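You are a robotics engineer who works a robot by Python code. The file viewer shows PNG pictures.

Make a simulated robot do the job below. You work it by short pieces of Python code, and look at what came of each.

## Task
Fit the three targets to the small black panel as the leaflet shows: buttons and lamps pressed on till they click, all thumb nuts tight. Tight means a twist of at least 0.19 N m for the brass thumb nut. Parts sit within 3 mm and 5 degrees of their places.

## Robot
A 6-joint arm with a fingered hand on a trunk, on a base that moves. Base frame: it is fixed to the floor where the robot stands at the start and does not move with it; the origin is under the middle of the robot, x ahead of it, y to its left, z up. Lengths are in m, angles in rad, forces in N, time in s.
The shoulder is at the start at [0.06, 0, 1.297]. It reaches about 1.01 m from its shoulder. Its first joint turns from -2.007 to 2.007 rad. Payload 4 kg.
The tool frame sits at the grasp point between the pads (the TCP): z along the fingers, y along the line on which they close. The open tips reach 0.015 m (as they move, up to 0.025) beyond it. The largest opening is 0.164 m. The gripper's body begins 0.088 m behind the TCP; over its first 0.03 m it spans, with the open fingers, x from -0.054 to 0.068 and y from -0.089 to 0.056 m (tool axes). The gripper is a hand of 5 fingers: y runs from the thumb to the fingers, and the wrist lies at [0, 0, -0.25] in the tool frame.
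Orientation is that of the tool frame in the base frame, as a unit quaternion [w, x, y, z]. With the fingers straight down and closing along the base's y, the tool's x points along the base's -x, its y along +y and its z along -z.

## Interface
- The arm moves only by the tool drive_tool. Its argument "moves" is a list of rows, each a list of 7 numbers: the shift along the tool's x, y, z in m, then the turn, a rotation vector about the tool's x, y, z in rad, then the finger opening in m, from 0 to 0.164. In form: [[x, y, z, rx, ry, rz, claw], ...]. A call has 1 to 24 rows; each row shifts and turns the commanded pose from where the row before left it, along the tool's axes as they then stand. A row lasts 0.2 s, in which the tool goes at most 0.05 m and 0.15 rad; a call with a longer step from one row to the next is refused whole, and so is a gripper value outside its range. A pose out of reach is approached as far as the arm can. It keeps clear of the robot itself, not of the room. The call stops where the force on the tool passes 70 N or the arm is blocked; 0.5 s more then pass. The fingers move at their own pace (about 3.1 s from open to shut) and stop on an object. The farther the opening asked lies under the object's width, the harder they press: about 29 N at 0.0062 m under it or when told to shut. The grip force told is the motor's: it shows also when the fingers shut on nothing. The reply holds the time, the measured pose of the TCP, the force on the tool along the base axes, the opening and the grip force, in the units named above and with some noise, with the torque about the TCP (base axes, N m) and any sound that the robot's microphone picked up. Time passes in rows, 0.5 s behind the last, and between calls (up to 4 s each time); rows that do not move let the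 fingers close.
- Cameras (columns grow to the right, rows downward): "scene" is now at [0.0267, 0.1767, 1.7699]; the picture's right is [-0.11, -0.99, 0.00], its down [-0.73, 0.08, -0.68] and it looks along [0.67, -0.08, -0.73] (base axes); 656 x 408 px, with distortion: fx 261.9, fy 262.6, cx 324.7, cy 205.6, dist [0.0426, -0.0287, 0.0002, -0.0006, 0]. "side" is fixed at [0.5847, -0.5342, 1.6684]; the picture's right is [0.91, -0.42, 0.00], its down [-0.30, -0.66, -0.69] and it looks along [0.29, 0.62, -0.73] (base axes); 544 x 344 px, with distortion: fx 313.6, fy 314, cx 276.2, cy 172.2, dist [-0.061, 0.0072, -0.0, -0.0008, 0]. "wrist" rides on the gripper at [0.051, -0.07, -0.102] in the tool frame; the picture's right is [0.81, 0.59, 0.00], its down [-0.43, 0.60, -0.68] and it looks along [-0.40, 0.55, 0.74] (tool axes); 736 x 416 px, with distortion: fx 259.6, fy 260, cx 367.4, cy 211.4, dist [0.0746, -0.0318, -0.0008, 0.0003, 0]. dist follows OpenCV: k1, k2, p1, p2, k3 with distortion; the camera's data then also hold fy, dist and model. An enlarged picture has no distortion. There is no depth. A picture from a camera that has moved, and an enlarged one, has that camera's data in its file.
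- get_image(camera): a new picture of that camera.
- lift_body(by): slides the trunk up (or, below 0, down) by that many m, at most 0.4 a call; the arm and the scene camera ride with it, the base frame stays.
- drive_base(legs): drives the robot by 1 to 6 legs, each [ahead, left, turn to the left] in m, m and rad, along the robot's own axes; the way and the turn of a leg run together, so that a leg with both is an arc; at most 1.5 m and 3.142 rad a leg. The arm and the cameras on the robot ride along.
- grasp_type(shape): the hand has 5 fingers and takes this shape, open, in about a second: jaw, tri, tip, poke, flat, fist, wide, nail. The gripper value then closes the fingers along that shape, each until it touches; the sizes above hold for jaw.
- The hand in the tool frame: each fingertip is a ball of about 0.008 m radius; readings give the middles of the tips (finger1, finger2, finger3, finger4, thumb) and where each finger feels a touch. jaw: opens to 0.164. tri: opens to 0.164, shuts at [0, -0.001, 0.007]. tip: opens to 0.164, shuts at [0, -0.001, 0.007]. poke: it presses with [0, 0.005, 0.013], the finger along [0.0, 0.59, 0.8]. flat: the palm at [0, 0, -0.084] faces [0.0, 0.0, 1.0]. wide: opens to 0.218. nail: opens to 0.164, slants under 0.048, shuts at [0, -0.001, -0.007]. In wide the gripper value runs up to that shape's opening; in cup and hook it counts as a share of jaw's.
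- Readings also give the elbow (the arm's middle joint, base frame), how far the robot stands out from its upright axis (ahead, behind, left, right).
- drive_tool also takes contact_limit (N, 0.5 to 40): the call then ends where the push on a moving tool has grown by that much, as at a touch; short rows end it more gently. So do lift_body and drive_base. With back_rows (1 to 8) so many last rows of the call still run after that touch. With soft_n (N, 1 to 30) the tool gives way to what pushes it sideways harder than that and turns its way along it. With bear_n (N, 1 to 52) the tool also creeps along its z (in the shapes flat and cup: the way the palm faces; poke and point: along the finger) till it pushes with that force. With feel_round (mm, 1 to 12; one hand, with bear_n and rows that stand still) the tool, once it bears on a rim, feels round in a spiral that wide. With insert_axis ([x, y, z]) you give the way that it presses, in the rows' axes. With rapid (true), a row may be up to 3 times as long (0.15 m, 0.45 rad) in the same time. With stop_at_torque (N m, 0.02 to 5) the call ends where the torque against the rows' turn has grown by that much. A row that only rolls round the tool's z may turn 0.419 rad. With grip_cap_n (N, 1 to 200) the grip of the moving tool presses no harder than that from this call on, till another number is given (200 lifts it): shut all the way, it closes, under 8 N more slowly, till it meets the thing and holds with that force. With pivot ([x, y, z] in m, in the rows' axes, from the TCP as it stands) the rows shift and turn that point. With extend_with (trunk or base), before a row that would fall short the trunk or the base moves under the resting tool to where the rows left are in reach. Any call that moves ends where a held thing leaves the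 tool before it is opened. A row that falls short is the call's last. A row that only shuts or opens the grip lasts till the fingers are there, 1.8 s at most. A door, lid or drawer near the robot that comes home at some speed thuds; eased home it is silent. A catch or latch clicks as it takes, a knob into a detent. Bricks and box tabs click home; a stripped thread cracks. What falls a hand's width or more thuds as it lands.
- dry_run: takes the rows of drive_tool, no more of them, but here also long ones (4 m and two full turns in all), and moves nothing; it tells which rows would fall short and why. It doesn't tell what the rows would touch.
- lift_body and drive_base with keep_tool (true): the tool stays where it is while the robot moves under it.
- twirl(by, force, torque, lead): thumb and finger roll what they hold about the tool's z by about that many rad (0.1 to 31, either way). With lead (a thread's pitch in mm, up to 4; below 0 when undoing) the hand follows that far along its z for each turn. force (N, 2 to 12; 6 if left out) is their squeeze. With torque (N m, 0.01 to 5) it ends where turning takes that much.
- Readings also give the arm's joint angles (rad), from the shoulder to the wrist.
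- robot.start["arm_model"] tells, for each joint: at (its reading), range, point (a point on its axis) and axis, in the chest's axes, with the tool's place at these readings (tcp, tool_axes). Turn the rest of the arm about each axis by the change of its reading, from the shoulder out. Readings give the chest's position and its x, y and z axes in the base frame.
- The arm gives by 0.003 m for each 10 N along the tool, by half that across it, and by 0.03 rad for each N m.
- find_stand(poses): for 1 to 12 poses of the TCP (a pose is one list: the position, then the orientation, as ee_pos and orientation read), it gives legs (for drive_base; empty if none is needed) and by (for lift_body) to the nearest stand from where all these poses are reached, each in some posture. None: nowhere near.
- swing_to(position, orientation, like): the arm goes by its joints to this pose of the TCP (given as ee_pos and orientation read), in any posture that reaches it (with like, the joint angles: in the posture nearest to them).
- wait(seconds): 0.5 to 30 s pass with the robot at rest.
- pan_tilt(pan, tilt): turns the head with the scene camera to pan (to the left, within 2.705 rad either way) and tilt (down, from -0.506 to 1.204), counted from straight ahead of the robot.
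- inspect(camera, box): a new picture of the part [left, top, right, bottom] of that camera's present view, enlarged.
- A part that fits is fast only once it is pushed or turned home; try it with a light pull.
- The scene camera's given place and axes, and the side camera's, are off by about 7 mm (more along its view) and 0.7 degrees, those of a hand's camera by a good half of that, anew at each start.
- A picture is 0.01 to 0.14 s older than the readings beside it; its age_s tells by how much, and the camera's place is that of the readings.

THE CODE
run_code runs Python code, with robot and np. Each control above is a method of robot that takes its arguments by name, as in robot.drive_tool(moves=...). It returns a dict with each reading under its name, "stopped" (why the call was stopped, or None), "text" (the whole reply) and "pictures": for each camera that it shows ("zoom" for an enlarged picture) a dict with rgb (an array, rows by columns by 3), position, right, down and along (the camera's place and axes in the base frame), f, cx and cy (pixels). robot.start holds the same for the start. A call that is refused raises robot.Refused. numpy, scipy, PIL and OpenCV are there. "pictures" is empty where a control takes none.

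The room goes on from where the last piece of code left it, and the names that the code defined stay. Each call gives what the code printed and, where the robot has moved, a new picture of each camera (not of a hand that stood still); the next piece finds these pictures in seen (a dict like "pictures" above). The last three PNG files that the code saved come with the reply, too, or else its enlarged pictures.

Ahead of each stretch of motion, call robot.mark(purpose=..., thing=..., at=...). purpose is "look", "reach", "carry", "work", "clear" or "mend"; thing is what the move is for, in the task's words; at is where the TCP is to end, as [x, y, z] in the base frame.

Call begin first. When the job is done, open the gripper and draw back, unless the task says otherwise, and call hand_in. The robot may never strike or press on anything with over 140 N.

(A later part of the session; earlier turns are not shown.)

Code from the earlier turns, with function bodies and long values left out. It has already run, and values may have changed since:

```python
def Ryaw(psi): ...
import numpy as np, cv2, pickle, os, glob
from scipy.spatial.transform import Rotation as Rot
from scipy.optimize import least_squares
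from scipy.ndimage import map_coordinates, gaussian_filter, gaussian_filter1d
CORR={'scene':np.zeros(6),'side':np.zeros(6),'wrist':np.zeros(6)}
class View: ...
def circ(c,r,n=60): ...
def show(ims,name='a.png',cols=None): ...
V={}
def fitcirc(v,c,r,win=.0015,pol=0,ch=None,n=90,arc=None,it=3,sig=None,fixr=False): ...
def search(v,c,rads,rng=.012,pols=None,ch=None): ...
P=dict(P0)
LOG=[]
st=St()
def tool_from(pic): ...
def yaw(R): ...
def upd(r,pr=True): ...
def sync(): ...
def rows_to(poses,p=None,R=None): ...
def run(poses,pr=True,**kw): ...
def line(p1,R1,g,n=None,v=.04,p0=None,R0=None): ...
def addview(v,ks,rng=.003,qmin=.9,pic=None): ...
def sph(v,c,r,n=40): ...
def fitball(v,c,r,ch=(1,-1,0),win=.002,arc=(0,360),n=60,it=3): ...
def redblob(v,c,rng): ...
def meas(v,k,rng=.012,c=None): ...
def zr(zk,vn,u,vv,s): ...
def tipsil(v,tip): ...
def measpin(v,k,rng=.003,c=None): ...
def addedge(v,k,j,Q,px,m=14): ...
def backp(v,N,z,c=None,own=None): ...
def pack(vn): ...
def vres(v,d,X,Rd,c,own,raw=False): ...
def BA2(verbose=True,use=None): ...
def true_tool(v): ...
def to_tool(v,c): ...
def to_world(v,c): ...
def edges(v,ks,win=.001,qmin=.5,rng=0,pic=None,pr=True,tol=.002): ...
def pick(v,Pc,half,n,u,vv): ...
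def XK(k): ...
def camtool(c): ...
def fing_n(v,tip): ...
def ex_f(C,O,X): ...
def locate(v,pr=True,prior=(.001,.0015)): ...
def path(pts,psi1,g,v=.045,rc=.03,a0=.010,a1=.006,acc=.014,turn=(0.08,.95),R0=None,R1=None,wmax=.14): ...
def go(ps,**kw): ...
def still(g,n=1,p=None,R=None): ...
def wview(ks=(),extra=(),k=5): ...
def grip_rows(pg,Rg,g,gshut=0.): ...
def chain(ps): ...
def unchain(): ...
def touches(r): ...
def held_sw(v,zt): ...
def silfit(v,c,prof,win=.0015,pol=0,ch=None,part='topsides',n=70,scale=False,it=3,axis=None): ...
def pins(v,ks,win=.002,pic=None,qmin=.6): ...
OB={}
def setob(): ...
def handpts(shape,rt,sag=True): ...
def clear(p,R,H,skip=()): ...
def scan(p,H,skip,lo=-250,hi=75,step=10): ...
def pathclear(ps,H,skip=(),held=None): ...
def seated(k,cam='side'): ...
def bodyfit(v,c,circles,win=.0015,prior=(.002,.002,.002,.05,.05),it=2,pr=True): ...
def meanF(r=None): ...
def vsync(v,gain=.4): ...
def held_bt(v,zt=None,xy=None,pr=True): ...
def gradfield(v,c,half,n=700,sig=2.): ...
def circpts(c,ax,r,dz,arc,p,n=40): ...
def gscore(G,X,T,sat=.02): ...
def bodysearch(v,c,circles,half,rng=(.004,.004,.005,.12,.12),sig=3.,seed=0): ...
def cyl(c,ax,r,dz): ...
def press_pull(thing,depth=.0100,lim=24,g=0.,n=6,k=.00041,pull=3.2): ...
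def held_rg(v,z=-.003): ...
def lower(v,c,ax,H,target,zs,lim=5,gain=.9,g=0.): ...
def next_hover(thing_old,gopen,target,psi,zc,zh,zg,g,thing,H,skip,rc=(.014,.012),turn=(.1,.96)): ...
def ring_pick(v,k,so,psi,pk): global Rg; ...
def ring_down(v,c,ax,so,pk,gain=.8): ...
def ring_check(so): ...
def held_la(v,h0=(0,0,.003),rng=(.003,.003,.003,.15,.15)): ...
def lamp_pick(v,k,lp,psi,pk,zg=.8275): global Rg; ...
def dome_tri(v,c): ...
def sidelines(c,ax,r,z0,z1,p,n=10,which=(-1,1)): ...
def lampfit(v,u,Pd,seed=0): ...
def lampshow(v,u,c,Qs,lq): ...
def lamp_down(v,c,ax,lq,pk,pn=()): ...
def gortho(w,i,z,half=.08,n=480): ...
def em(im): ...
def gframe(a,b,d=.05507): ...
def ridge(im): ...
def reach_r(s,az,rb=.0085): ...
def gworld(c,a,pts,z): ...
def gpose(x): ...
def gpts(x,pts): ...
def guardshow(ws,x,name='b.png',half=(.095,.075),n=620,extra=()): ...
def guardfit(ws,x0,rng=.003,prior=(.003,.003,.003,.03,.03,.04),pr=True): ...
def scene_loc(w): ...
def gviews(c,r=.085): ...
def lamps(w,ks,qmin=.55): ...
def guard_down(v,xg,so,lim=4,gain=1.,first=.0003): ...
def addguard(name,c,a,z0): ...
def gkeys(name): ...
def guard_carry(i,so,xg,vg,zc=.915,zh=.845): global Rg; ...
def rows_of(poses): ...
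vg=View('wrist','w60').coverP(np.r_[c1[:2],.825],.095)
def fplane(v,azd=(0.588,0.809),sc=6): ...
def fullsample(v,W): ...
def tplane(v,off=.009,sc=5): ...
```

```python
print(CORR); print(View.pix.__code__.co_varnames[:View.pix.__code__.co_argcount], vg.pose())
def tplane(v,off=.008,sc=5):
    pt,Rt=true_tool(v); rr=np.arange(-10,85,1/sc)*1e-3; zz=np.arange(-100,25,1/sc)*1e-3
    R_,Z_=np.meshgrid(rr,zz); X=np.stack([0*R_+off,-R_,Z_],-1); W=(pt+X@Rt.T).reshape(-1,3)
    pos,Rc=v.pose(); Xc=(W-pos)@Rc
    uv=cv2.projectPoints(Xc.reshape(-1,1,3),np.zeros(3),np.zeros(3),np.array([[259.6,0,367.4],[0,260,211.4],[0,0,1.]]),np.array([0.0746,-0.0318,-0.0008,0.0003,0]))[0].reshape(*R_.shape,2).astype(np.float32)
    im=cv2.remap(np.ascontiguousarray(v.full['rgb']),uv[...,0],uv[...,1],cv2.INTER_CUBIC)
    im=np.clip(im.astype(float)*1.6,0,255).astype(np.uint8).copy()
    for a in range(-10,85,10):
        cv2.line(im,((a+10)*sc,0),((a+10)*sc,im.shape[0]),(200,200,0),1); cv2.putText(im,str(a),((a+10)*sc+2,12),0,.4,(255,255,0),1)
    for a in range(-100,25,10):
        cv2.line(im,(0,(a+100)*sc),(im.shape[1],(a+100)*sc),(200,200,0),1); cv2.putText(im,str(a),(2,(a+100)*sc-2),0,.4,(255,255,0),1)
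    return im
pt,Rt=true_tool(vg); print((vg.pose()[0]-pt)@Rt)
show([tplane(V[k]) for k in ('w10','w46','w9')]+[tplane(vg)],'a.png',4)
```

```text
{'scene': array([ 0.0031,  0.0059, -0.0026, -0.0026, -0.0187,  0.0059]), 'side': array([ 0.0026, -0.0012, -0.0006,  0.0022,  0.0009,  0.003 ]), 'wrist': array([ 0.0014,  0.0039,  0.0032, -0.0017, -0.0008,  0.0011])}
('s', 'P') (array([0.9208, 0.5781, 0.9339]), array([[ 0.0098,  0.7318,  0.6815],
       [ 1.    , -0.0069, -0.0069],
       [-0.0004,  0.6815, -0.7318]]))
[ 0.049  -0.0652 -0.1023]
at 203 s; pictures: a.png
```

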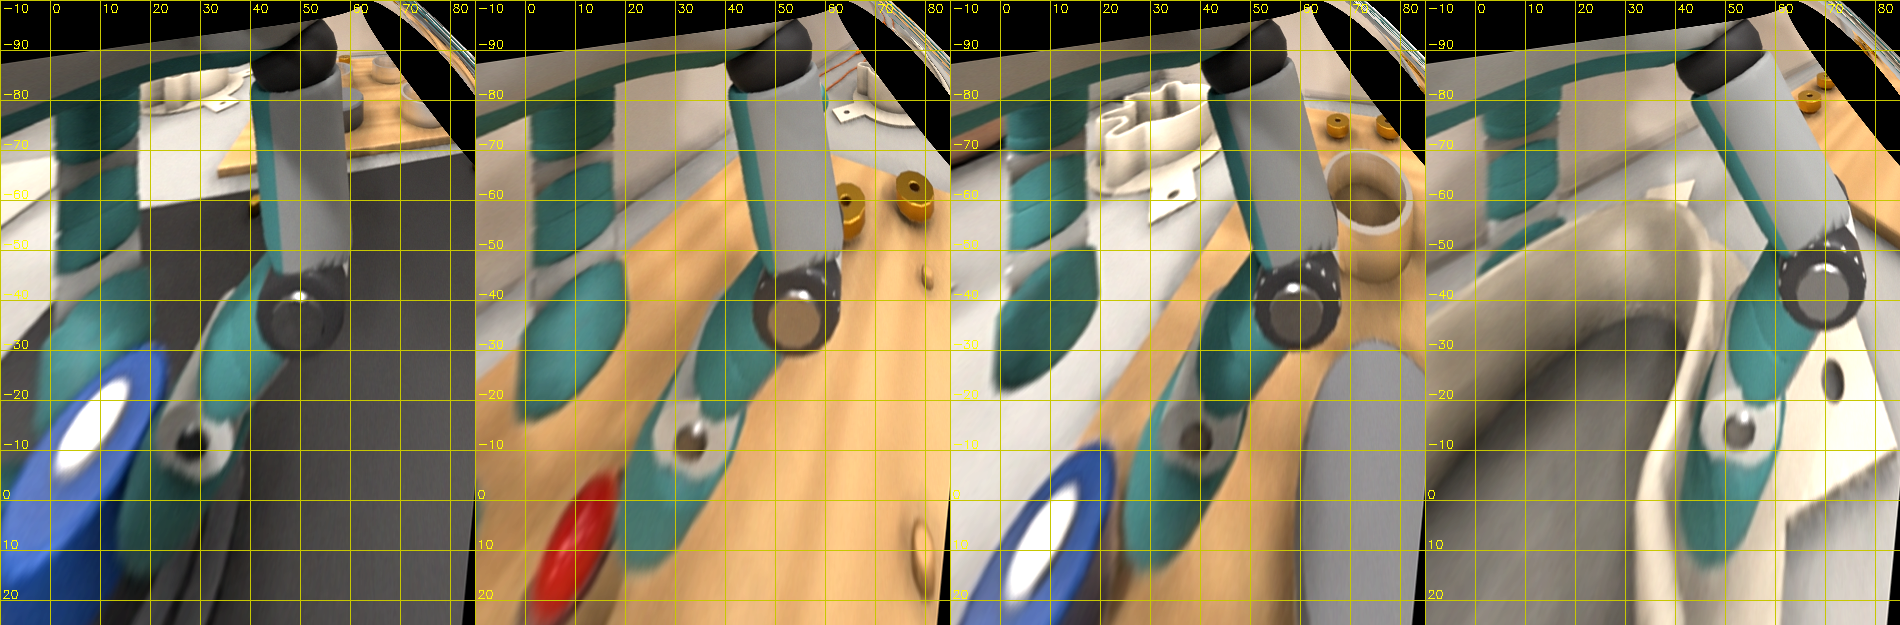

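```python
print(robot.start.keys()); print(robot.start.get('text','')[:1500])
MCP=np.array([.048,-.090]); L1,L23=.0525,.055
def fing(rt,zt,n=7):
    d=np.array([rt,zt])-MCP; D=min(np.hypot(*d),L1+L23-.0002); a=np.arctan2(d[0],d[1]); b=np.arccos((L1**2+D**2-L23**2)/(2*L1*D))
    pip=MCP+L1*np.array([np.sin(a+b),np.cos(a+b)]); tip=np.array([rt,zt])
    q=np.r_[np.linspace(tip,pip,15),np.linspace(pip,MCP,n)[1:]]; rad=np.r_[np.linspace(.008,.009,15),np.full(n-1,.0095)]
    return q,rad
FAZ={'th':-90,'f1':-18,'f2':54,'f3':126,'f4':198}
def hand2(gap,spare=((.118,-.010),(.106,-.002),(.094,.005)),five=False,lat=0.):
    out=[];nm=[]
    for k,az in FAZ.items():
        e=np.array([np.cos(np.radians(az)),np.sin(np.radians(az))]); t=np.array([-e[1],e[0]])
        for (rt,zt) in ([(gap/2+.008,.0065)] if five or k in('th','f2','f3') else spare):
            q,rad=fing(rt,zt)
            for l in ([0] if lat==0 or (k in('f1','f4') and not five) else [-lat,0,lat]):
                w=(q[:,1]-MCP[1])/(zt-MCP[1]); out.append(np.c_[q[:,:1]*e+(w*l)[:,None]*t,q[:,1],rad]); nm+=[k]*len(q)
    out.append(np.array([[.06,-.083,-.11,.025],[0,0,-.12,.06]])); nm+=['cam','palm']
    return np.concatenate(out),np.array(nm)
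def clear2(p,R,HN,ob):
    H,nm=HN; W=p+H[:,:3]@R.T; best=(9,'','')
    ks=list(ob); O=np.array([ob[k] for k in ks]); dh=np.hypot(W[:,None,0]-O[:,0],W[:,None,1]-O[:,1])-O[:,2]; dz=W[:,None,2]-O[:,3]
    d=np.where((dh>0)&(dz>0),np.hypot(dh,dz),np.maximum(dh,dz))-H[:,3:4]; i,j=np.unravel_index(d.argmin(),d.shape)
    return round(d[i,j]*1e3,1),str(nm[i]),ks[j]
obs=lambda skip:{k:x for k,x in OB.items() if k not in skip and (k.startswith(('igd','ila','st','in')))}
def Rtilt(psi,tau,az): return Rot.from_rotvec(tau*np.array([-np.sin(az),np.cos(az),0])).as_matrix()@Ryaw(psi)   # top of hand leans toward az
HN=hand2(.026)
for s in ['st1','st2','st3','st4','st5','st6']:
    ob=obs([s]); c=np.r_[P[s][:2],.8295]; row=[]
    for T in range(0,360,3):
        R=Ryaw(np.radians(T+90)); row.append((T,)+clear2(c-R@[0,0,.0065],R,HN,ob))
    loc=[r for i,r in enumerate(row) if r[1]>=row[i-1][1] and r[1]>row[(i+1)%len(row)][1] and r[1]>-5]; print(s,loc)
```

```text
dict_keys(['stopped', 'text', 'clock', 'ee_pos', 'orientation', 'force', 'torque', 'finger_gap', 'grasp_force', 'shape', 'fingertips', 'joint angles', 'elbow', 'trunk travel left (down, up)', 'robot x, y, heading', 'stands out', 'chest position', 'chest axes', 'head pan, tilt', 'pictures', 'arm_model'])
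clock: 0.0
ee_pos: [0.5034, -0.1211, 1.0923]
orientation: [0.0, 0.0, 1.0, 0.0]
force: [-0.2, 0.4, -0.3]
torque: [-0.01, -0.04, 0.03]
finger_gap: 0.1641
grasp_force: 0.0
shape: jaw
fingertips: [[0.0845, -0.0283, 0.0062], [0.0529, 0.073, 0.0079], [-0.0528, 0.0724, 0.0074], [-0.0847, -0.0283, 0.0069], [0.0002, -0.0909, 0.0074]]
joint angles: [0.271, 0.351, 0.0, 2.049, 0.0, 0.74, -1.84]
elbow: [0.2097, -0.0433, 1.612]
trunk travel left (down, up): [-0.825, 0.165]
robot x, y, heading: [0.0055, -0.0019, 0.0]
stands out: [0.601, 0.333, 0.308, 0.316]
chest position: [0.002, 0.0005, 1.2966]
chest axes: [[1.0, 0.0, -0.0012], [0.0, 1.0, -0.0004], [0.0012, 0.0004, 1.0]]
head pan, tilt: [-0.112, 0.824]
st1 [(66, np.float64(-1.7), 'f2', 'igd1'), (126, np.float64(-3.5), 'f2', 'igd1_l3_42'), (138, np.float64(-2.8), 'f2', 'igd1_l3_49'), (198, np.float64(-3.5), 'f3', 'igd1_l3_42'), (210, np.float64(-2.8), 'f3', 'igd1_l3_49'), (282, np.float64(-1.7), 'th', 'igd1'), (342, np.float64(-3.5), 'th', 'igd1_l3_42'), (354, np.float64(-2.8), 'th', 'igd1_l3_49')]
st2 [(75, np.float64(-2.4), 'th', 'igd1'), (153, np.float64(1.0), 'f2', 'igd1'), (291, np.float64(-2.4), 'f3', 'igd1')]
st3 [(66, np.float64(-1.2), 'f1', 'igd2_l2_49'), (210, np.float64(-1.8), 'f3', 'igd2_l3_49'), (282, np.float64(-1.2), 'f4', 'igd2_l2_49')]
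st4 [(75, np.float64(-1.5), 'th', 'igd2'), (153, np.float64(1.1), 'f2', 'igd2'), (291, np.float64(-1.5), 'f3', 'igd2')]
st5 [(66, np.float64(-1.4), 'f1', 'igd3_l2_49'), (210, np.float64(-1.8), 'f3', 'igd3_l3_49'), (282, np.float64(-1.4), 'f4', 'igd3_l2_49')]
st6 [(9, np.float64(1.2), 'th', 'igd3'), (75, np.float64(-1.5), 'th', 'igd3'), (153, np.float64(1.2), 'f2', 'igd3'), (225, np.float64(1.2), 'f3', 'igd3'), (291, np.float64(-1.5), 'f3', 'igd3')]
at 203 s; pictures: none, as the robot has not moved
```

```python
def tipsW(p,R,gap=.024,ks=('th','f2','f3')):
    return np.array([p+R@[(gap/2+.008)*np.cos(np.radians(FAZ[k])),(gap/2+.008)*np.sin(np.radians(FAZ[k])),.0065] for k in ks])
def rng_ok(c,R,HN,ob,m=1.,st_=3):
    out=[]
    for sg in (-1,1):
        a=0
        while a<180:
            Q=Rot.from_euler('z',sg*(a+st_),degrees=True).as_matrix()@R
            if clear2(c-Q@[0,0,.0065],Q,HN,ob)[0]<m: break
            a+=st_
        out.append(a)
    return out
for s in ['st2','st3','st6']:
    ob={k:x for k,x in obs([s]).items() if np.hypot(x[0]-P[s][0],x[1]-P[s][1])<.2}
    for tau in (5,8,11,15):
        res=[]
        for T in range(0,360,6):
            for az in range(90,280,15):
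                R=Rtilt(np.radians(T+90),np.radians(tau),np.radians(az)); c=np.r_[P[s][:2],.8295]
                tz=tipsW(c-R@[0,0,.0065],R)[:,2]; c[2]+=.8315-tz.max()
                res.append((clear2(c-R@[0,0,.0065],R,HN,ob),T,az,c,R,tz.max()-tz.min()))
        res.sort(key=lambda x:-x[0][0]); seenT=[]
        for x in res:
            if all(abs((x[1]-t+180)%360-180)>35 for t in seenT) and len(seenT)<3:
                seenT.append(x[1]); print(s,tau,'T',x[1],'az',x[2],x[0],'dz',round(x[5]*1e3,1),'range',rng_ok(x[3],x[4],HN,ob))
```

```text
st2 5 T 156 az 240 (np.float64(2.5), 'f2', 'igd1') dz 2.0 range [3, 0]
st2 5 T 72 az 210 (np.float64(-0.6), 'th', 'igd1') dz 3.0 range [0, 0]
st2 5 T 288 az 210 (np.float64(-0.6), 'f3', 'igd1') dz 2.0 range [0, 0]
st2 8 T 156 az 240 (np.float64(4.2), 'f2', 'igd1') dz 3.3 range [6, 3]
st2 8 T 72 az 210 (np.float64(1.1), 'th', 'igd1') dz 4.8 range [0, 0]
st2 8 T 288 az 210 (np.float64(1.1), 'f3', 'igd1') dz 3.2 range [0, 0]
st2 11 T 156 az 240 (np.float64(5.8), 'f2', 'igd1') dz 4.5 range [6, 9]
st2 11 T 72 az 210 (np.float64(2.8), 'th', 'igd1') dz 6.6 range [3, 0]
st2 11 T 288 az 210 (np.float64(2.8), 'f3', 'igd1') dz 4.4 range [3, 0]
st2 15 T 156 az 240 (np.float64(8.0), 'f2', 'igd1') dz 6.1 range [6, 12]
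st2 15 T 72 az 210 (np.float64(5.0), 'th', 'igd1') dz 9.0 range [6, 0]
st2 15 T 288 az 210 (np.float64(5.0), 'f3', 'igd1') dz 6.0 range [6, 0]
st3 5 T 204 az 165 (np.float64(1.8), 'f3', 'igd2_l3_42') dz 3.1 range [3, 3]
st3 5 T 72 az 135 (np.float64(-0.5), 'f2', 'igd2') dz 2.3 range [3, 0]
st3 5 T 288 az 135 (np.float64(-0.5), 'th', 'igd2') dz 3.3 range [3, 0]
st3 8 T 204 az 165 (np.float64(3.7), 'f3', 'igd2_l3_42') dz 4.9 range [6, 6]
st3 8 T 72 az 135 (np.float64(1.3), 'f2', 'igd2') dz 3.7 range [3, 0]
st3 8 T 288 az 135 (np.float64(1.3), 'th', 'igd2') dz 5.2 range [3, 0]
st3 11 T 204 az 150 (np.float64(5.6), 'f3', 'igd2_l3_42') dz 5.9 range [12, 6]
st3 11 T 72 az 150 (np.float64(3.1), 'f2', 'igd2') dz 4.4 range [3, 3]
st3 11 T 288 az 150 (np.float64(3.1), 'th', 'igd2') dz 6.6 range [3, 3]
st3 15 T 204 az 150 (np.float64(8.3), 'f3', 'igd2_l3_42') dz 8.0 range [18, 6]
st3 15 T 72 az 150 (np.float64(5.3), 'f2', 'igd2') dz 6.0 range [3, 9]
st3 15 T 288 az 150 (np.float64(5.3), 'th', 'igd2') dz 9.0 range [3, 9]
st6 5 T 222 az 210 (np.float64(3.6), 'f2', 'igd3') dz 3.3 range [3, 6]
st6 5 T 6 az 150 (np.float64(2.9), 'f4', 'igd3') dz 3.2 range [0, 3]
st6 5 T 150 az 150 (np.float64(2.9), 'f1', 'igd3') dz 3.2 range [0, 3]
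st6 8 T 222 az 210 (np.float64(5.3), 'f2', 'igd3') dz 5.3 range [6, 12]
st6 8 T 12 az 240 (np.float64(4.5), 'th', 'igd3') dz 4.6 range [6, 6]
st6 8 T 156 az 240 (np.float64(4.5), 'f2', 'igd3') dz 3.3 range [6, 6]
st6 11 T 222 az 210 (np.float64(6.9), 'f2', 'igd3') dz 7.2 range [9, 15]
st6 11 T 12 az 240 (np.float64(6.2), 'th', 'igd3') dz 6.3 range [6, 9]
st6 11 T 156 az 240 (np.float64(6.2), 'f2', 'igd3') dz 4.5 range [6, 9]
st6 15 T 222 az 210 (np.float64(9.2), 'f2', 'igd3') dz 9.8 range [15, 21]
st6 15 T 12 az 240 (np.float64(8.3), 'th', 'igd3') dz 8.5 range [6, 12]
st6 15 T 156 az 240 (np.float64(8.3), 'f2', 'igd3') dz 6.1 range [6, 12]
at 203 s; pictures: none, as the robot has not moved
```

```python
for g in (.10,.13,.164): print(g,clear2(st.p,st.R,hand2(g),obs([])))
# room at the top of stud st6, upright
for T in (213,219,225,231,237,243):
    R=Ryaw(np.radians(T+90)); c=np.r_[P['st6'][:2],.8415]; print(T,clear2(c-R@[0,0,.0065],R,hand2(.028),obs(['st6'])))
# pick of n5
ob={k:x for k,x in OB.items() if k!='n5'}
print([(T,clear2(np.r_[P['n5'][:2],.828],Ryaw(np.radians(T+90)),hand2(.036),ob)) for T in range(120,300,15)])
print({k:np.round(P[k],4) for k in P if k[0]=='n' or k.startswith('st')})
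```

```text
0.1 (np.float64(5.0), 'f2', 'igd1_l0_49')
0.13 (np.float64(10.1), 'th', 'st1')
0.164 (np.float64(13.2), 'f3', 'igd2_l3_49')
213 (np.float64(0.2), 'f2', 'igd3')
219 (np.float64(2.8), 'f2', 'igd3')
225 (np.float64(4.9), 'f3', 'igd3')
231 (np.float64(2.1), 'f3', 'igd3')
237 (np.float64(-0.4), 'f3', 'igd3')
243 (np.float64(-2.4), 'f3', 'igd3')
[(120, (np.float64(-5.5), 'f1', 'n3')), (135, (np.float64(3.5), 'f1', 'n3')), (150, (np.float64(3.6), 'f2', 'n4')), (165, (np.float64(-1.5), 'f2', 'n4')), (180, (np.float64(-2.3), 'f2', 'n4')), (195, (np.float64(1.4), 'f2', 'n4')), (210, (np.float64(8.2), 'f2', 'n4')), (225, (np.float64(2.3), 'f3', 'n4')), (240, (np.float64(-2.1), 'f3', 'n4')), (255, (np.float64(-1.9), 'f3', 'n4')), (270, (np.float64(2.6), 'f3', 'n4')), (285, (np.float64(-0.6), 'f4', 'n6'))]
{'st1': array([0.6424, 0.4788, 0.8291]), 'st2': array([0.6408, 0.3686, 0.8291]), 'st3': array([0.64  , 0.3136, 0.8291]), 'st4': array([0.6384, 0.2035, 0.8291]), 'st5': array([0.6376, 0.1484, 0.8291]), 'st6': array([0.6361, 0.0384, 0.8291]), 'n1': array([1.0384, 0.4008, 0.8241]), 'n2': array([1.0477, 0.3481, 0.8241]), 'n3': array([0.9705, 0.1378, 0.8241]), 'n4': array([0.9594, 0.1008, 0.8241]), 'n5': array([0.9193, 0.0766, 0.8241]), 'n6': array([1.0266, 0.0879, 0.8241])}
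at 203 s; pictures: none, as the robot has not moved
```

```python
robot.mark(purpose='clear',thing='target (guard)',at=(st.cp+[0,0,.05]).tolist())
r=robot.grasp_type(shape='tip'); upd(r); st.g=.164
print(r['fingertips'],st.cp,st.p)
hv=np.r_[P['n5'][:2],.848]; psi=np.radians(212-360+90)
robot.mark(purpose='reach',thing='thumb nut',at=[*hv[:2],.828])
ps=path([[*st.cp[:2],.895],[*hv[:2],.885],hv],psi,lambda u:.164 if u<.07 else .036,rc=[.016,.014],turn=(.12,.95))
cl=[clear2(p,R,hand2(g_),OB) for p,R,g in ps for g_ in ((.164,) if g>.1 else (.036,.1,.164))]; print(len(ps),min(cl[:-9]),cl[-9:]); print([np.round(p[0],3).tolist() for p in ps])
```

```text
t 204.1 p [0.6949 0.4223 0.8454] yaw -150.3 tilt [-5.1  0.7] ee-p [-1.6  0.5 -0.4] F [0.1, 0.2, -0.2] T [0.02, 0.03, 0.0] gap 0.1537 gf 0.1 | 
[[0.1089, -0.0346, -0.0073], [0.0497, 0.0704, 0.0079], [-0.0511, 0.0701, 0.0065], [-0.105, -0.0346, -0.0052], [0.0003, -0.0889, 0.007]] [0.6962 0.423  0.8418] [0.6949 0.4223 0.8454]
15 (np.float64(13.2), 'f3', 'igd2_l3_49') [(np.float64(36.9), 'f3', 'n5'), (np.float64(36.7), 'f2', 'n3'), (np.float64(35.2), 'f2', 'n3'), (np.float64(18.9), 'f2', 'n5'), (np.float64(21.4), 'f2', 'n3'), (np.float64(18.3), 'f3', 'n6'), (np.float64(14.0), 'f2', 'n5'), (np.float64(17.1), 'f2', 'n3'), (np.float64(13.3), 'f3', 'n6')]
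[[0.696, 0.423, 0.852], [0.696, 0.423, 0.876], [0.711, 0.401, 0.894], [0.732, 0.367, 0.893], [0.753, 0.334, 0.892], [0.775, 0.301, 0.891], [0.796, 0.268, 0.891], [0.818, 0.234, 0.89], [0.839, 0.201, 0.889], [0.86, 0.168, 0.888], [0.882, 0.135, 0.887], [0.903, 0.101, 0.886], [0.919, 0.077, 0.874], [0.919, 0.077, 0.854], [0.919, 0.077, 0.848]]
at 204 s; pictures: scene, wrist, side
```

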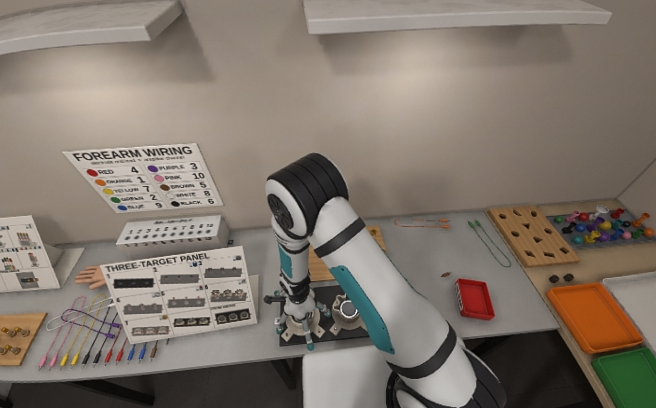

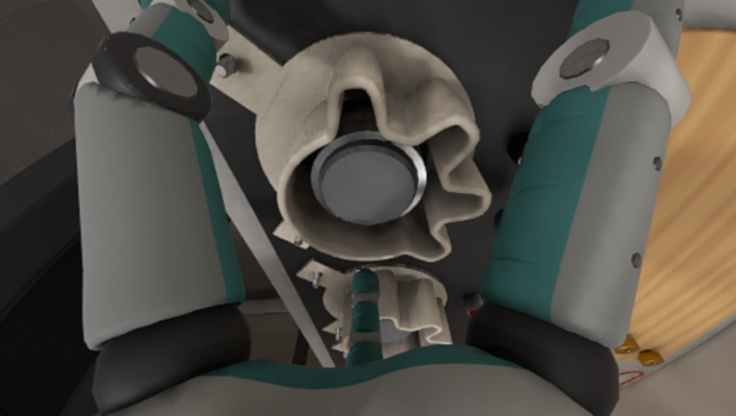

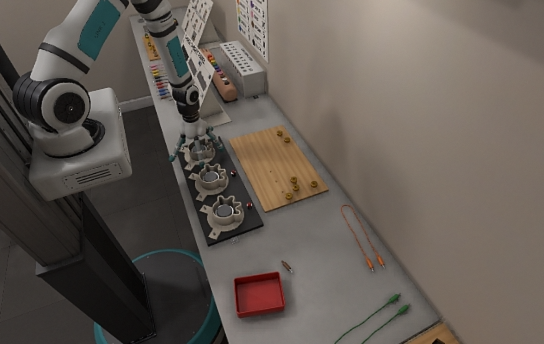

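```python
v=View('wrist','w62'); vsync(v); print(st.cp)
ps=path([[*st.cp[:2],.895],[*hv[:2],.885],hv],psi,lambda u:.164 if u<.07 else .036,rc=[.016,.014],turn=(.12,.95))
r=go(ps); print(r['fingertips'])
v=wview(['n5','n4','n3']); e=edges(v,['n5','n4','n3'],pic=True) if False else None
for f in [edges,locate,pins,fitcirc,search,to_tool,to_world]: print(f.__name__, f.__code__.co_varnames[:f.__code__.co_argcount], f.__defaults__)
```

```text
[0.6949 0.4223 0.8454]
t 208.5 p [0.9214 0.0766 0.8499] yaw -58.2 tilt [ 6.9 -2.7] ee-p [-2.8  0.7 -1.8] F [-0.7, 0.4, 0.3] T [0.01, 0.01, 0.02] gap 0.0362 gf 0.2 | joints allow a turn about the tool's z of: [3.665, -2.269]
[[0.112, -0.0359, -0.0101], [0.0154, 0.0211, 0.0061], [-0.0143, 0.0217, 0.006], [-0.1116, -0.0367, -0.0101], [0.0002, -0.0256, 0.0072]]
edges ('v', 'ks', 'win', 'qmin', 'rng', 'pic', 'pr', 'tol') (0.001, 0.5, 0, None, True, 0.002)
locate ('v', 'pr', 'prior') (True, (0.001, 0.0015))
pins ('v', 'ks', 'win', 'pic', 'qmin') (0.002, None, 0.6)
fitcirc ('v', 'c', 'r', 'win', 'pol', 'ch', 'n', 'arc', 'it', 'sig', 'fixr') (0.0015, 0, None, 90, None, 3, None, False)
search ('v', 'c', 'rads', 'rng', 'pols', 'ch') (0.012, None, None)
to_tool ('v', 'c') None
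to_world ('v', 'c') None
at 208 s; pictures: scene, wrist, side, 1081_zoom.png, 1082_zoom.png
```

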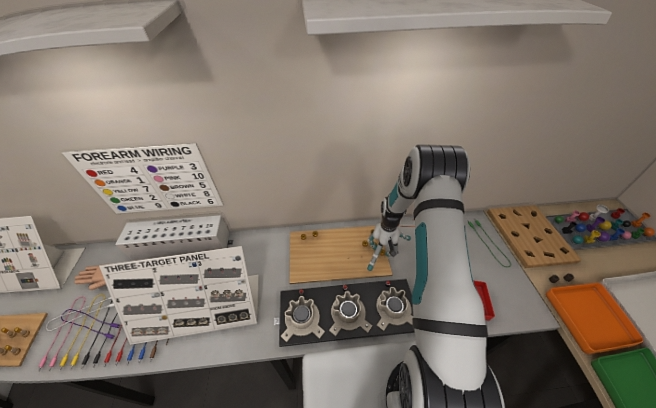

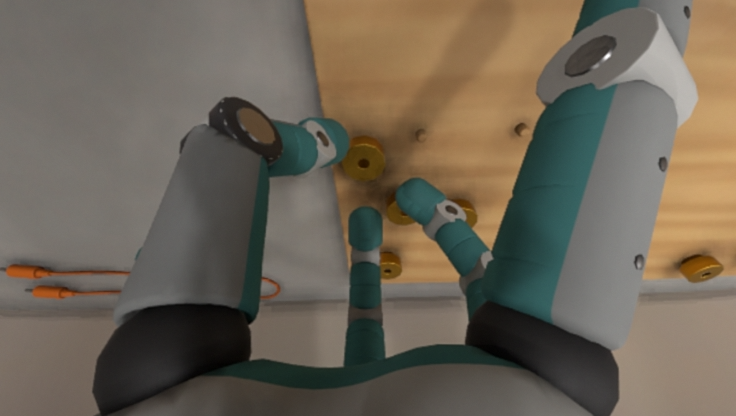

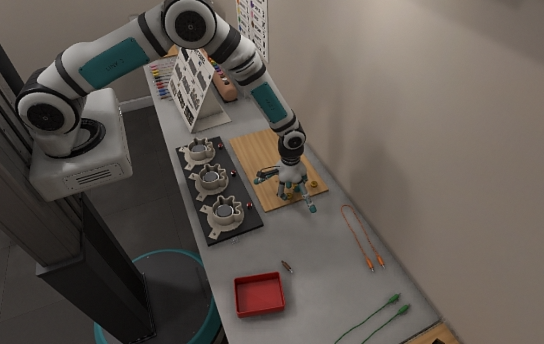

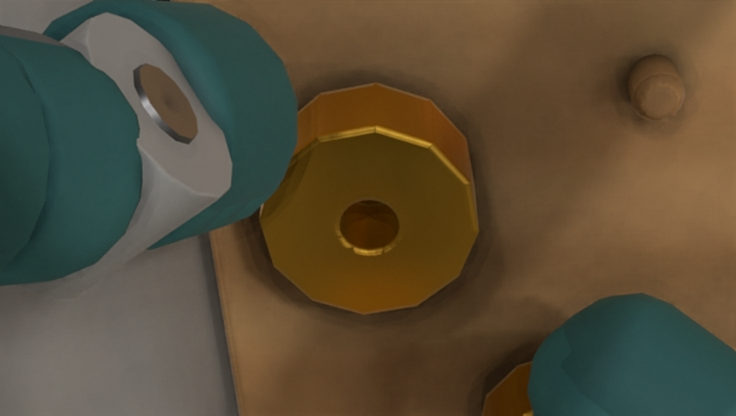

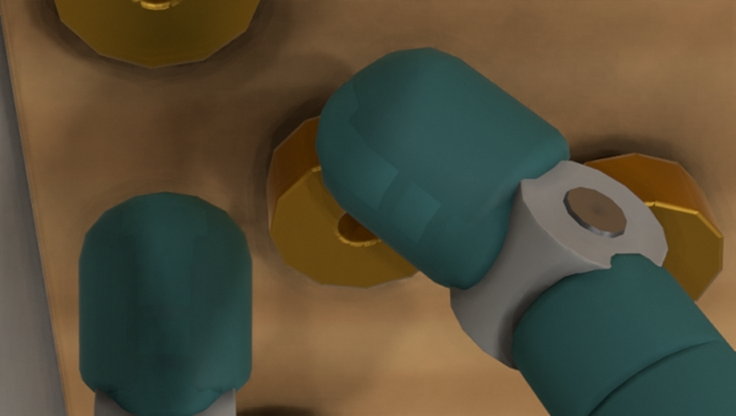

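```python
NR=.0123; NH=.010
def nproj(v,X):
    pos,Rc=v.pose(); Y=(np.atleast_2d(X)-pos)@Rc; return Y[:,:2]/Y[:,2:]
def nutmodel(x,R=None,hr=.0032):
    R=R or NR; Q=Rot.from_rotvec([x[4],x[5],0]).as_matrix()@Rot.from_euler('z',x[3]).as_matrix(); pts=[];nr=[];kind=[]
    for j in range(12):
        a,b=j*np.pi/6,(j+1)*np.pi/6; A=R*np.array([np.cos(a),np.sin(a),0]); B=R*np.array([np.cos(b),np.sin(b),0]); n=np.array([np.cos((a+b)/2),np.sin((a+b)/2),0])
        for u in (.2,.4,.6,.8):
            for dz,kd in ((0,0),(-NH,1)): pts.append(A+(B-A)*u+[0,0,dz]); nr.append(n); kind.append(kd)
    for a in np.arange(0,2*np.pi,np.pi/12): n=np.array([np.cos(a),np.sin(a),0]); pts.append(hr*n); nr.append(n); kind.append(2)
    return x[:3]+np.array(pts)@Q.T,np.array(nr)@Q.T,np.array(kind)
def brass(c):
    c=np.asarray(c,float)+1; return (c[...,0]-c[...,2])/(c[...,0]+c[...,2])
def nutedges(v,x,win,R=None):
    X,N,K=nutmodel(x,R); pos,_=v.pose(); face=((pos-X)*N).sum(1)/np.linalg.norm(pos-X,axis=1)
    use=((K==0)&(face<-.05))|((K==1)&(face>.1))
    s=np.linspace(-win-.0006,win+.0006,61); idx=np.where(use)[0]; S=X[idx,None]+s[None,:,None]*N[idx,None]
    c,ok=v.sample(S.reshape(-1,3)); c=np.array(c,float).reshape(len(idx),len(s),3); b=gaussian_filter1d(brass(c),1.,axis=1); g=-np.gradient(b,axis=1); out=[]
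    for i,k in enumerate(idx):
        j=6+np.argmax(g[i,6:-6])
        if b[i,max(j-6,0)]>.62 and b[i,max(j-6,0)]-b[i,min(j+6,60)]>.15 and 6<j<54:
            y0,y1,y2=g[i,j-1:j+2]; t=s[j]+(s[1]-s[0])*.5*(y0-y2)/(y0-2*y1+y2-1e-12); cc=c[i,min(j+7,60)]
            out.append((k,nproj(v,X[k]+t*N[k])[0],cc[1]>cc[0]*1.15))
    return out
def nutfit(vs,x0,fixz=False,freeR=False,tilt=.0,wins=(.002,.001,.0006),pr=True,zs=.003):
    x=np.r_[x0,0,0][:6] if len(x0)<6 else np.array(x0,float); x0=x.copy(); R=NR
    for win in wins:
        E=[(v,nutedges(v,x,win,R)) for v in vs]
        def res(q):
            xx=q[:6]; X,N,K=nutmodel(xx,q[6]); r=[]
            for v,e in E:
                if not e: continue
                k=np.array([a[0] for a in e]); m=np.array([a[1] for a in e]); w=np.where([a[2] for a in e],.4,1.); p=nproj(v,X[k]); T=np.cross([0,0,1],N[k]); t=nproj(v,X[k]+1e-4*T)-p; t/=np.linalg.norm(t,axis=1)[:,None]
                r.append(w*((m-p)[:,0]*t[:,1]-(m-p)[:,1]*t[:,0])*1560)
            return np.r_[np.concatenate(r),(xx[2]-x0[2])/(1e-5 if fixz else zs),(xx[4:6]-x0[4:6])/max(tilt,1e-5),(q[6]-NR)/(.002 if freeR else 1e-7),(xx[:2]-x0[:2])/.01]
        best=None
        for dph in ((0,.13,.26,.39) if win==wins[0] else (0,)):
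            o=least_squares(res,np.r_[x[:3],x[3]+dph*0,x[4:6],R],loss='soft_l1',x_scale=[1e-3]*3+[.1,.02,.02,1e-3]); best=o; break
        x,R=best.x[:6],best.x[6]
    sd=np.sqrt(np.diag(np.linalg.pinv(best.jac.T@best.jac)))
    if pr: print('nut',x[:3].round(4),'phi %.1f'%np.degrees(x[3]),'tilt',np.degrees(x[4:6]).round(1),'R %.2f'%(R*1e3),'sd',(sd[:3]*1e3).round(2),[len(e) for v,e in E],'rms %.2f'%np.sqrt(np.mean(best.fun[:-6]**2)))
    nutfit.cost=best.cost/max(len(best.fun)-6,1); nutfit.R=R; nutfit.n=sum(len(e) for v,e in E)
    return x
def nutfit2(vs,c,**k):
    out=[]
    for ph in (0,.17,.35):
        try: x=nutfit(vs,np.r_[c,ph],pr=False,**k); out.append((nutfit.cost-nutfit.n*.01,x))
        except Exception as e: pass
    x=min(out,key=lambda a:a[0])[1]; x0=x.copy(); x0[2]=c[2]; k=dict(k); 
    return nutfit(vs,x if not k.get('fixz') else x0,**{**k,'wins':(.001,.0006)})
def nutshow(vs,x,half=.022,extra=(),name='b.png',n=500):
    X,N,K=nutmodel(x); show([v.aim(x[:3]-[0,0,.008],half,n,np.r_[X,np.array(extra).reshape(-1,3)],1.5) for v in vs],name,len(vs))
x=nutfit2([v],np.r_[P['n5'][:2],.8244],fixz=True,freeR=True); nutshow([v],x); print(true_tool(v)[0],st.cp)
```

```text
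nut [0.921  0.0757 0.8244] phi 22.2 tilt [-0.  0.] R 12.32 sd [0.03 0.03 0.01] [34] rms 0.32
Traceback (most recent call last):
  File "code117", line 53, in <module>
    x=nutfit2([v],np.r_[P['n5'][:2],.8244],fixz=True,freeR=True); nutshow([v],x); print(true_tool(v)[0],st.cp)
                                                                  ~~~~~~~^^^^^^^
  File "code117", line 52, in nutshow
    X,N,K=nutmodel(x); show([v.aim(x[:3]-[0,0,.008],half,n,np.r_[X,np.array(extra).reshape(-1,3)],1.5) for v in vs],name,len(vs))
                             ~~~~~^^^^^^^^^^^^^^^^^^^^^^^^^^^^^^^^^^^^^^^^^^^^^^^^^^^^^^^^^^^^^^^^^^^^
ValueError: At least one array has zero dimension
at 208 s; pictures: none, as the robot has not moved
```

```python
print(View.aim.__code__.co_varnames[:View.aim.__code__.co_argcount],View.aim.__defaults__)
def nutshow(vs,x,half=.022,extra=(),name='b.png',n=500):
    X,N,K=nutmodel(x); M=np.r_[X,np.array(extra).reshape(-1,3)]; show([v.aim(x[:3]-[0,0,.008],(half,half),n,[M],1.5) for v in vs],name,len(vs))
try: nutshow([v],x)
except Exception as e:
    print(e)
    def nutshow(vs,x,half=.022,extra=(),name='b.png',n=500):
        X,N,K=nutmodel(x); M=np.r_[X,np.array(extra).reshape(-1,3)]; show([v.aim(x[:3]-[0,0,.008],(half,half),n,list(M),1.5) for v in vs],name,len(vs))
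    nutshow([v],x)
print(true_tool(v)[0],st.cp); xf=nutfit([v],x,wins=(.001,.0006))
```

```text
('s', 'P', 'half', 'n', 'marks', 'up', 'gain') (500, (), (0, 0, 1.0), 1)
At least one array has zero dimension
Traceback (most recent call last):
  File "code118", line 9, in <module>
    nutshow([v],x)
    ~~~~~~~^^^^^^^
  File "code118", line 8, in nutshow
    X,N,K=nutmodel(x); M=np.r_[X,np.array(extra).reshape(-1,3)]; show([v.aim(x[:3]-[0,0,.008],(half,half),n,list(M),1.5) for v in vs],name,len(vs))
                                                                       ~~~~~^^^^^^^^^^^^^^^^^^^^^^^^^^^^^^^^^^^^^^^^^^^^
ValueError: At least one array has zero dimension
at 208 s; pictures: none, as the robot has not moved
```

```python
def nutshow(vs,x,half=.022,extra=(),name='b.png',n=500):
    X,N,K=nutmodel(x); M=np.r_[X,np.array(extra).reshape(-1,3)]; show([v.aim(x[:3]-[0,0,.008],(half,half),n,marks=M,gain=1.5) for v in vs],name,len(vs))
nutshow([v],x)
print(true_tool(v)[0],st.cp); xf=nutfit([v],x,wins=(.001,.0006))
```

```text
[0.9214 0.0766 0.8499] [0.9193 0.0766 0.848 ]
nut [0.9209 0.0757 0.8245] phi 22.2 tilt [-0.  0.] R 12.30 sd [0.12 0.03 0.19] [33] rms 0.32
at 208 s; pictures: b.png
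```

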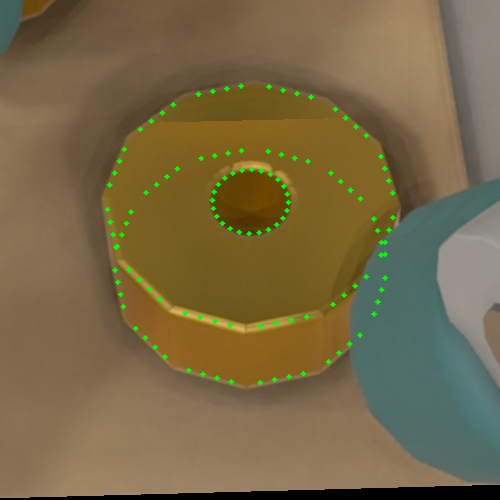

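```python
vsync(v); pg=np.r_[x[:2],.8275]; Rg=Ryaw(psi)
robot.mark(purpose='reach',thing='thumb nut',at=pg.tolist())
r=go(grip_rows(pg,Rg,.036),grip_cap_n=10)
v=View('wrist','w63').coverP(np.r_[x[:2],.82],.02); xn=nutfit([v],x); pt,Rt=true_tool(v); hn=(xn[:3]-pt)@Rt; print('in hand',hn*1e3); nutshow([v],xn)
```

```text
t 210.9 p [0.9197 0.0772 0.8254] yaw -58.1 tilt [ 4.2 -3.4] ee-p [-0.2 -0.5  0.4] F [0.8, 0.5, -0.1] T [-0.03, 0.01, 0.02] gap 0.0197 gf 10.2 | mean force: [-0.46, -0.18, 0.93] ; touch: [-, [0.0068, 0.0104, 0.0055], [-0.0082, 0.0115, 0.0056], -, [-0.0007, -0.0107, 0.0065]] ; joints allow a turn about the tool's z of: [3.665, -2.269]
nut [0.9214 0.0771 0.8227] phi 25.2 tilt [-0.  0.] R 12.30 sd [0.2  0.06 0.28] [15] rms 0.40
in hand [-0.9255  1.4046  2.6617]
at 211 s; pictures: scene, wrist, side, b.png
```

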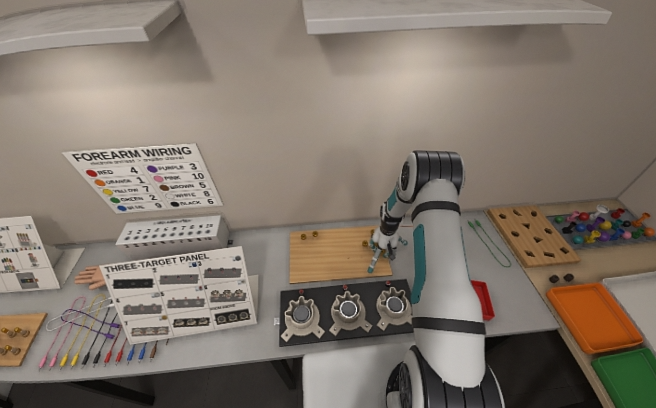

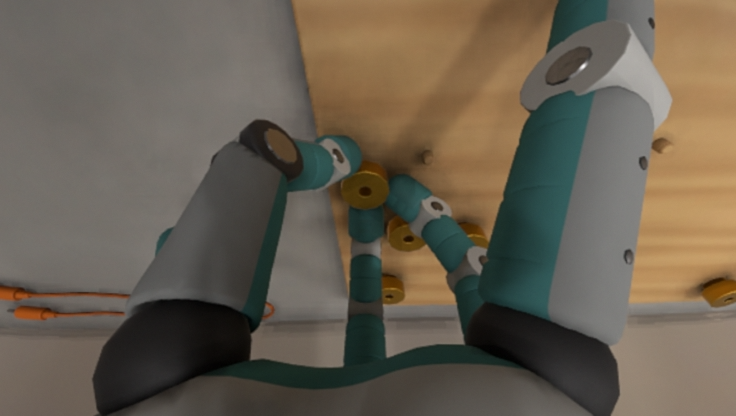

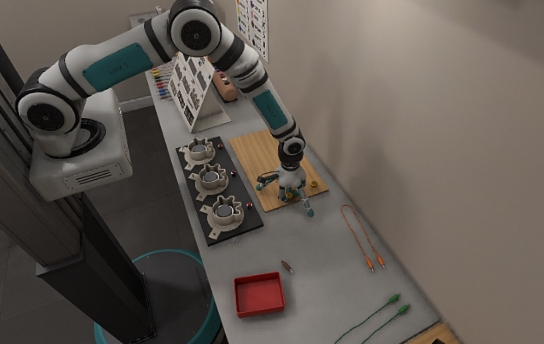

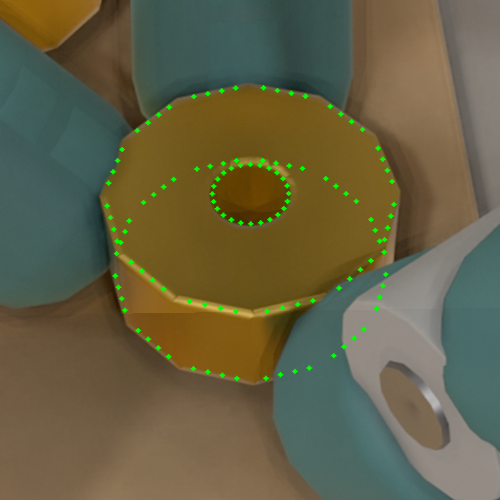

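```python
OB.pop('n5',None); OB['pg_n5']=(*P['n5'][:2],.003,.815)
psi=np.radians(229-360+90); Rg=Ryaw(psi); hv=np.r_[P['st6'][:2],.8525]-Rg@hn; zc=.892
robot.mark(purpose='carry',thing='thumb nut',at=(hv-[0,0,.009]).tolist())
ps=path([[*st.cp[:2],zc],[*hv[:2],zc],hv],psi,0.,rc=[.03,.014],turn=(.2,.8),a0=.006,a1=.005)
HN=hand2(.024); print(len(ps),[clear2(p,R,HN,OB)[0] for p,R,g in ps]); print([np.round(p[0],3).tolist() for p in ps])
assert min(clear2(p,R,HN,OB)[0] for p,R,g in ps[1:])>3
r=go(ps)
v=View('wrist','w64').coverP(np.r_[P['st6'][:2],.84],.025); pt,Rt=true_tool(v); xn=nutfit([v],np.r_[pt+Rt@hn,xn[3]+np.radians(17)]); print('in hand',(xn[:3]-pt)@Rt*1e3)
sd=View('side','tmp').coverP(np.r_[P['st6'][:2],.84],.025); sc=View('scene','tmp').coverP(np.r_[P['st6'][:2],.84],.025)
nutshow([v,sd,sc],xn,half=.03,extra=circ(P['st6'],.003))
```

```text
12 [np.float64(11.2), np.float64(21.8), np.float64(51.6), np.float64(49.2), np.float64(24.7), np.float64(21.5), np.float64(21.5), np.float64(20.0), np.float64(20.1), np.float64(19.7), np.float64(10.4), np.float64(8.1)]
[[0.921, 0.076, 0.833], [0.921, 0.076, 0.853], [0.909, 0.074, 0.883], [0.869, 0.069, 0.892], [0.827, 0.063, 0.892], [0.786, 0.058, 0.892], [0.744, 0.052, 0.892], [0.703, 0.047, 0.892], [0.661, 0.042, 0.892], [0.635, 0.038, 0.879], [0.634, 0.038, 0.86], [0.634, 0.038, 0.855]]
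t 213.8 p [0.6311 0.0385 0.8539] yaw -40.8 tilt [ 0.9 -0.3] ee-p [ 0.8 -0.2 -2. ] F [-0.4, -0.1, -0.9] T [-0.01, -0.01, 0.01] gap 0.0198 gf 10.1 | touch: [-, [0.0066, 0.0093, 0.0059], [-0.0078, 0.0113, 0.0057], -, [-0.0009, -0.0119, 0.0072]] ; joints allow a turn about the tool's z of: [4.363, -1.745]
nut [0.6327 0.0385 0.8512] phi 39.3 tilt [-0.  0.] R 12.30 sd [9.95 1.47 2.98] [1] rms 0.00
in hand [-1.136   1.1047  2.6735]
at 214 s; pictures: scene, wrist, side, b.png
```

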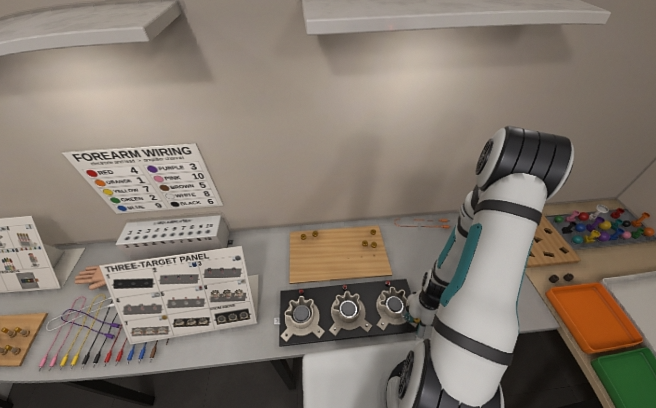

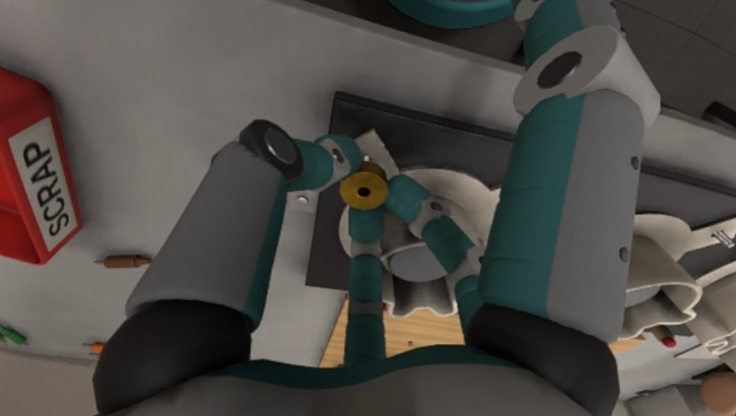

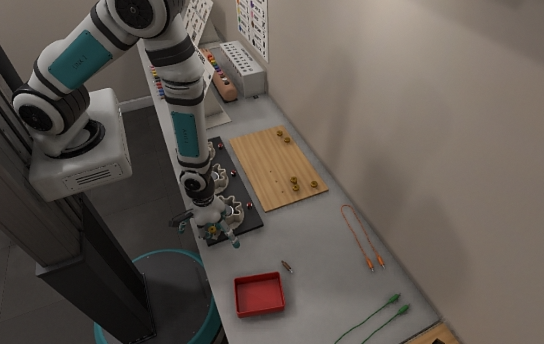

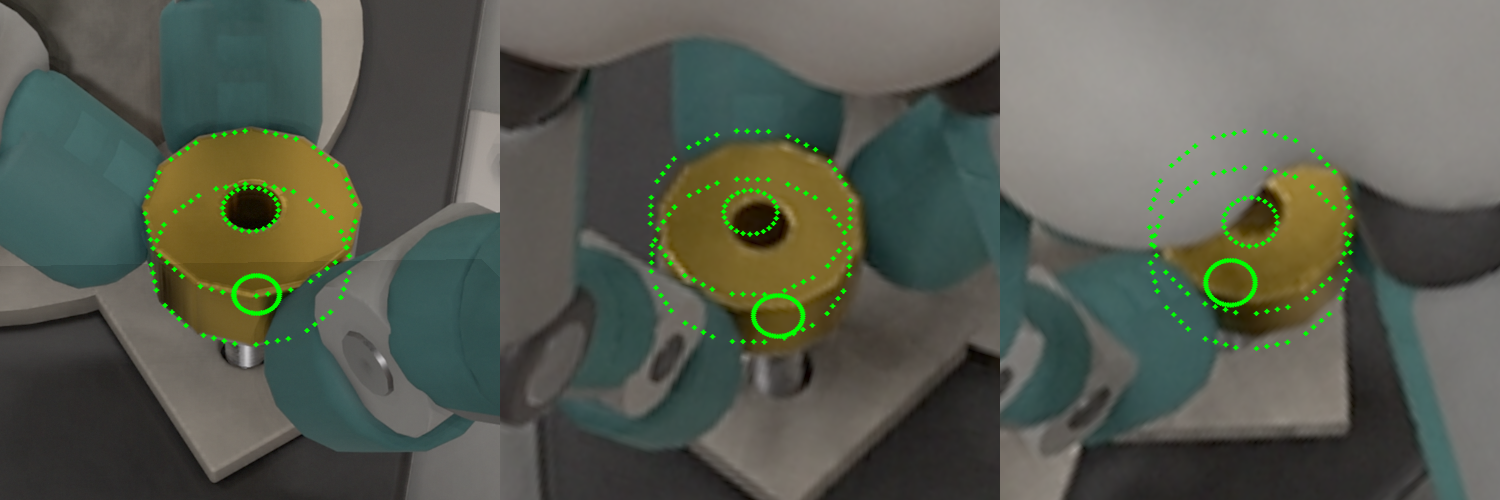

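```python
def nutedges(v,x,win,R=None):
    X,N,K=nutmodel(x,R); pos,_=v.pose(); face=((pos-X)*N).sum(1)/np.linalg.norm(pos-X,axis=1)
    use=((K==0)&(face<-.03))|((K==1)&(face>.1)); m=.0006 if v.cam=='wrist' else .0012
    s=np.linspace(-win-m,win+m,61); k_=int(round(m/(s[1]-s[0]))); idx=np.where(use)[0]; S=X[idx,None]+s[None,:,None]*N[idx,None]
    c,ok=v.sample(S.reshape(-1,3)); c=np.array(c,float).reshape(len(idx),len(s),3); y=(c[...,0]+c[...,1]*.3)-1.3*c[...,2]; b=gaussian_filter1d(brass(c),1.,axis=1); g=-np.gradient(gaussian_filter1d(y,1.5,axis=1),axis=1); gb=-np.gradient(b,axis=1); out=[]
    for i,k in enumerate(idx):
        gg=g[i] if y[i,-1]<.5*y[i,0] else gb[i]
        j=k_+np.argmax(gg[k_:-k_])
        if b[i,j-k_]>.42 and b[i,j-k_]-b[i,min(j+k_,60)]>.15 and k_<j<60-k_:
            y0,y1,y2=gg[j-1:j+2]; t=s[j]+(s[1]-s[0])*.5*(y0-y2)/(y0-2*y1+y2-1e-12); cc=c[i,min(j+k_,60)]
            out.append((k,nproj(v,X[k]+t*N[k])[0],cc[1]>cc[0]*1.15))
    return out
def latdir(v,c):
    d=(v.pose()[0]-c)[:2]; d/=np.linalg.norm(d); return np.array([-d[1],d[0],0.])
def latpic(v,c,z0=.808,z1=.862,w=.016,sc=14,marks=()):
    e=latdir(v,c); uu=np.arange(-w*1e3,w*1e3,1/sc)*1e-3; zz=np.arange(z1*1e3,z0*1e3,-1/sc)*1e-3; U,Z_=np.meshgrid(uu,zz)
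    W=np.r_[c[:2],0]+U[...,None]*e+Z_[...,None]*np.array([0,0,1.]); im=np.clip(np.array(v.sample(W.reshape(-1,3))[0],float).reshape(*U.shape,3)*1.6,0,255).astype(np.uint8).copy()
    for u in (-3,0,3):
        for y in range(0,im.shape[0],8): im[y:y+3,int(round((u+w*1e3)*sc))]=(0,255,0)
    for z in (.8169,.8291): im[int((z1-z)*1e3*sc),::4]=(255,255,0)
    for m in marks: im[::2,int(round(((m-c)@e+w)*1e3*sc))]=(255,0,255)
    return im
xn=nutfit([v],np.r_[pt+Rt@hn,xn[3]]); print('in hand',(xn[:3]-pt)@Rt*1e3)
xs=nutfit([sd],xn,fixz=True,wins=(.003,.0015,.001))
show([latpic(v,P['st6'],marks=[xn[:3]]),latpic(sd,P['st6'],marks=[xs[:3]])],'a.png',2); nutshow([v],xn,name='b.png'); nutshow([sd],xs,name='c.png')
print([(u.cam,latdir(u,P['st6']).round(3),round((x_[:3]-P['st6'])@latdir(u,P['st6'])*1e3,2)) for u,x_ in ((v,xn),(sd,xs))])
```

```text
nut [0.6323 0.0383 0.8523] phi 42.0 tilt [0. 0.] R 12.30 sd [0.16 0.06 0.23] [33] rms 0.68
in hand [-1.0282  0.6521  1.5893]
nut [0.6337 0.0361 0.8523] phi 43.0 tilt [0. 0.] R 12.30 sd [0.25 0.25 0.01] [36] rms 0.15
[('wrist', array([ 0.2 , -0.98,  0.  ]), np.float64(-0.59)), ('side', array([ 0.996, -0.085,  0.   ]), np.float64(-2.21))]
at 214 s; pictures: a.png, b.png, c.png
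```

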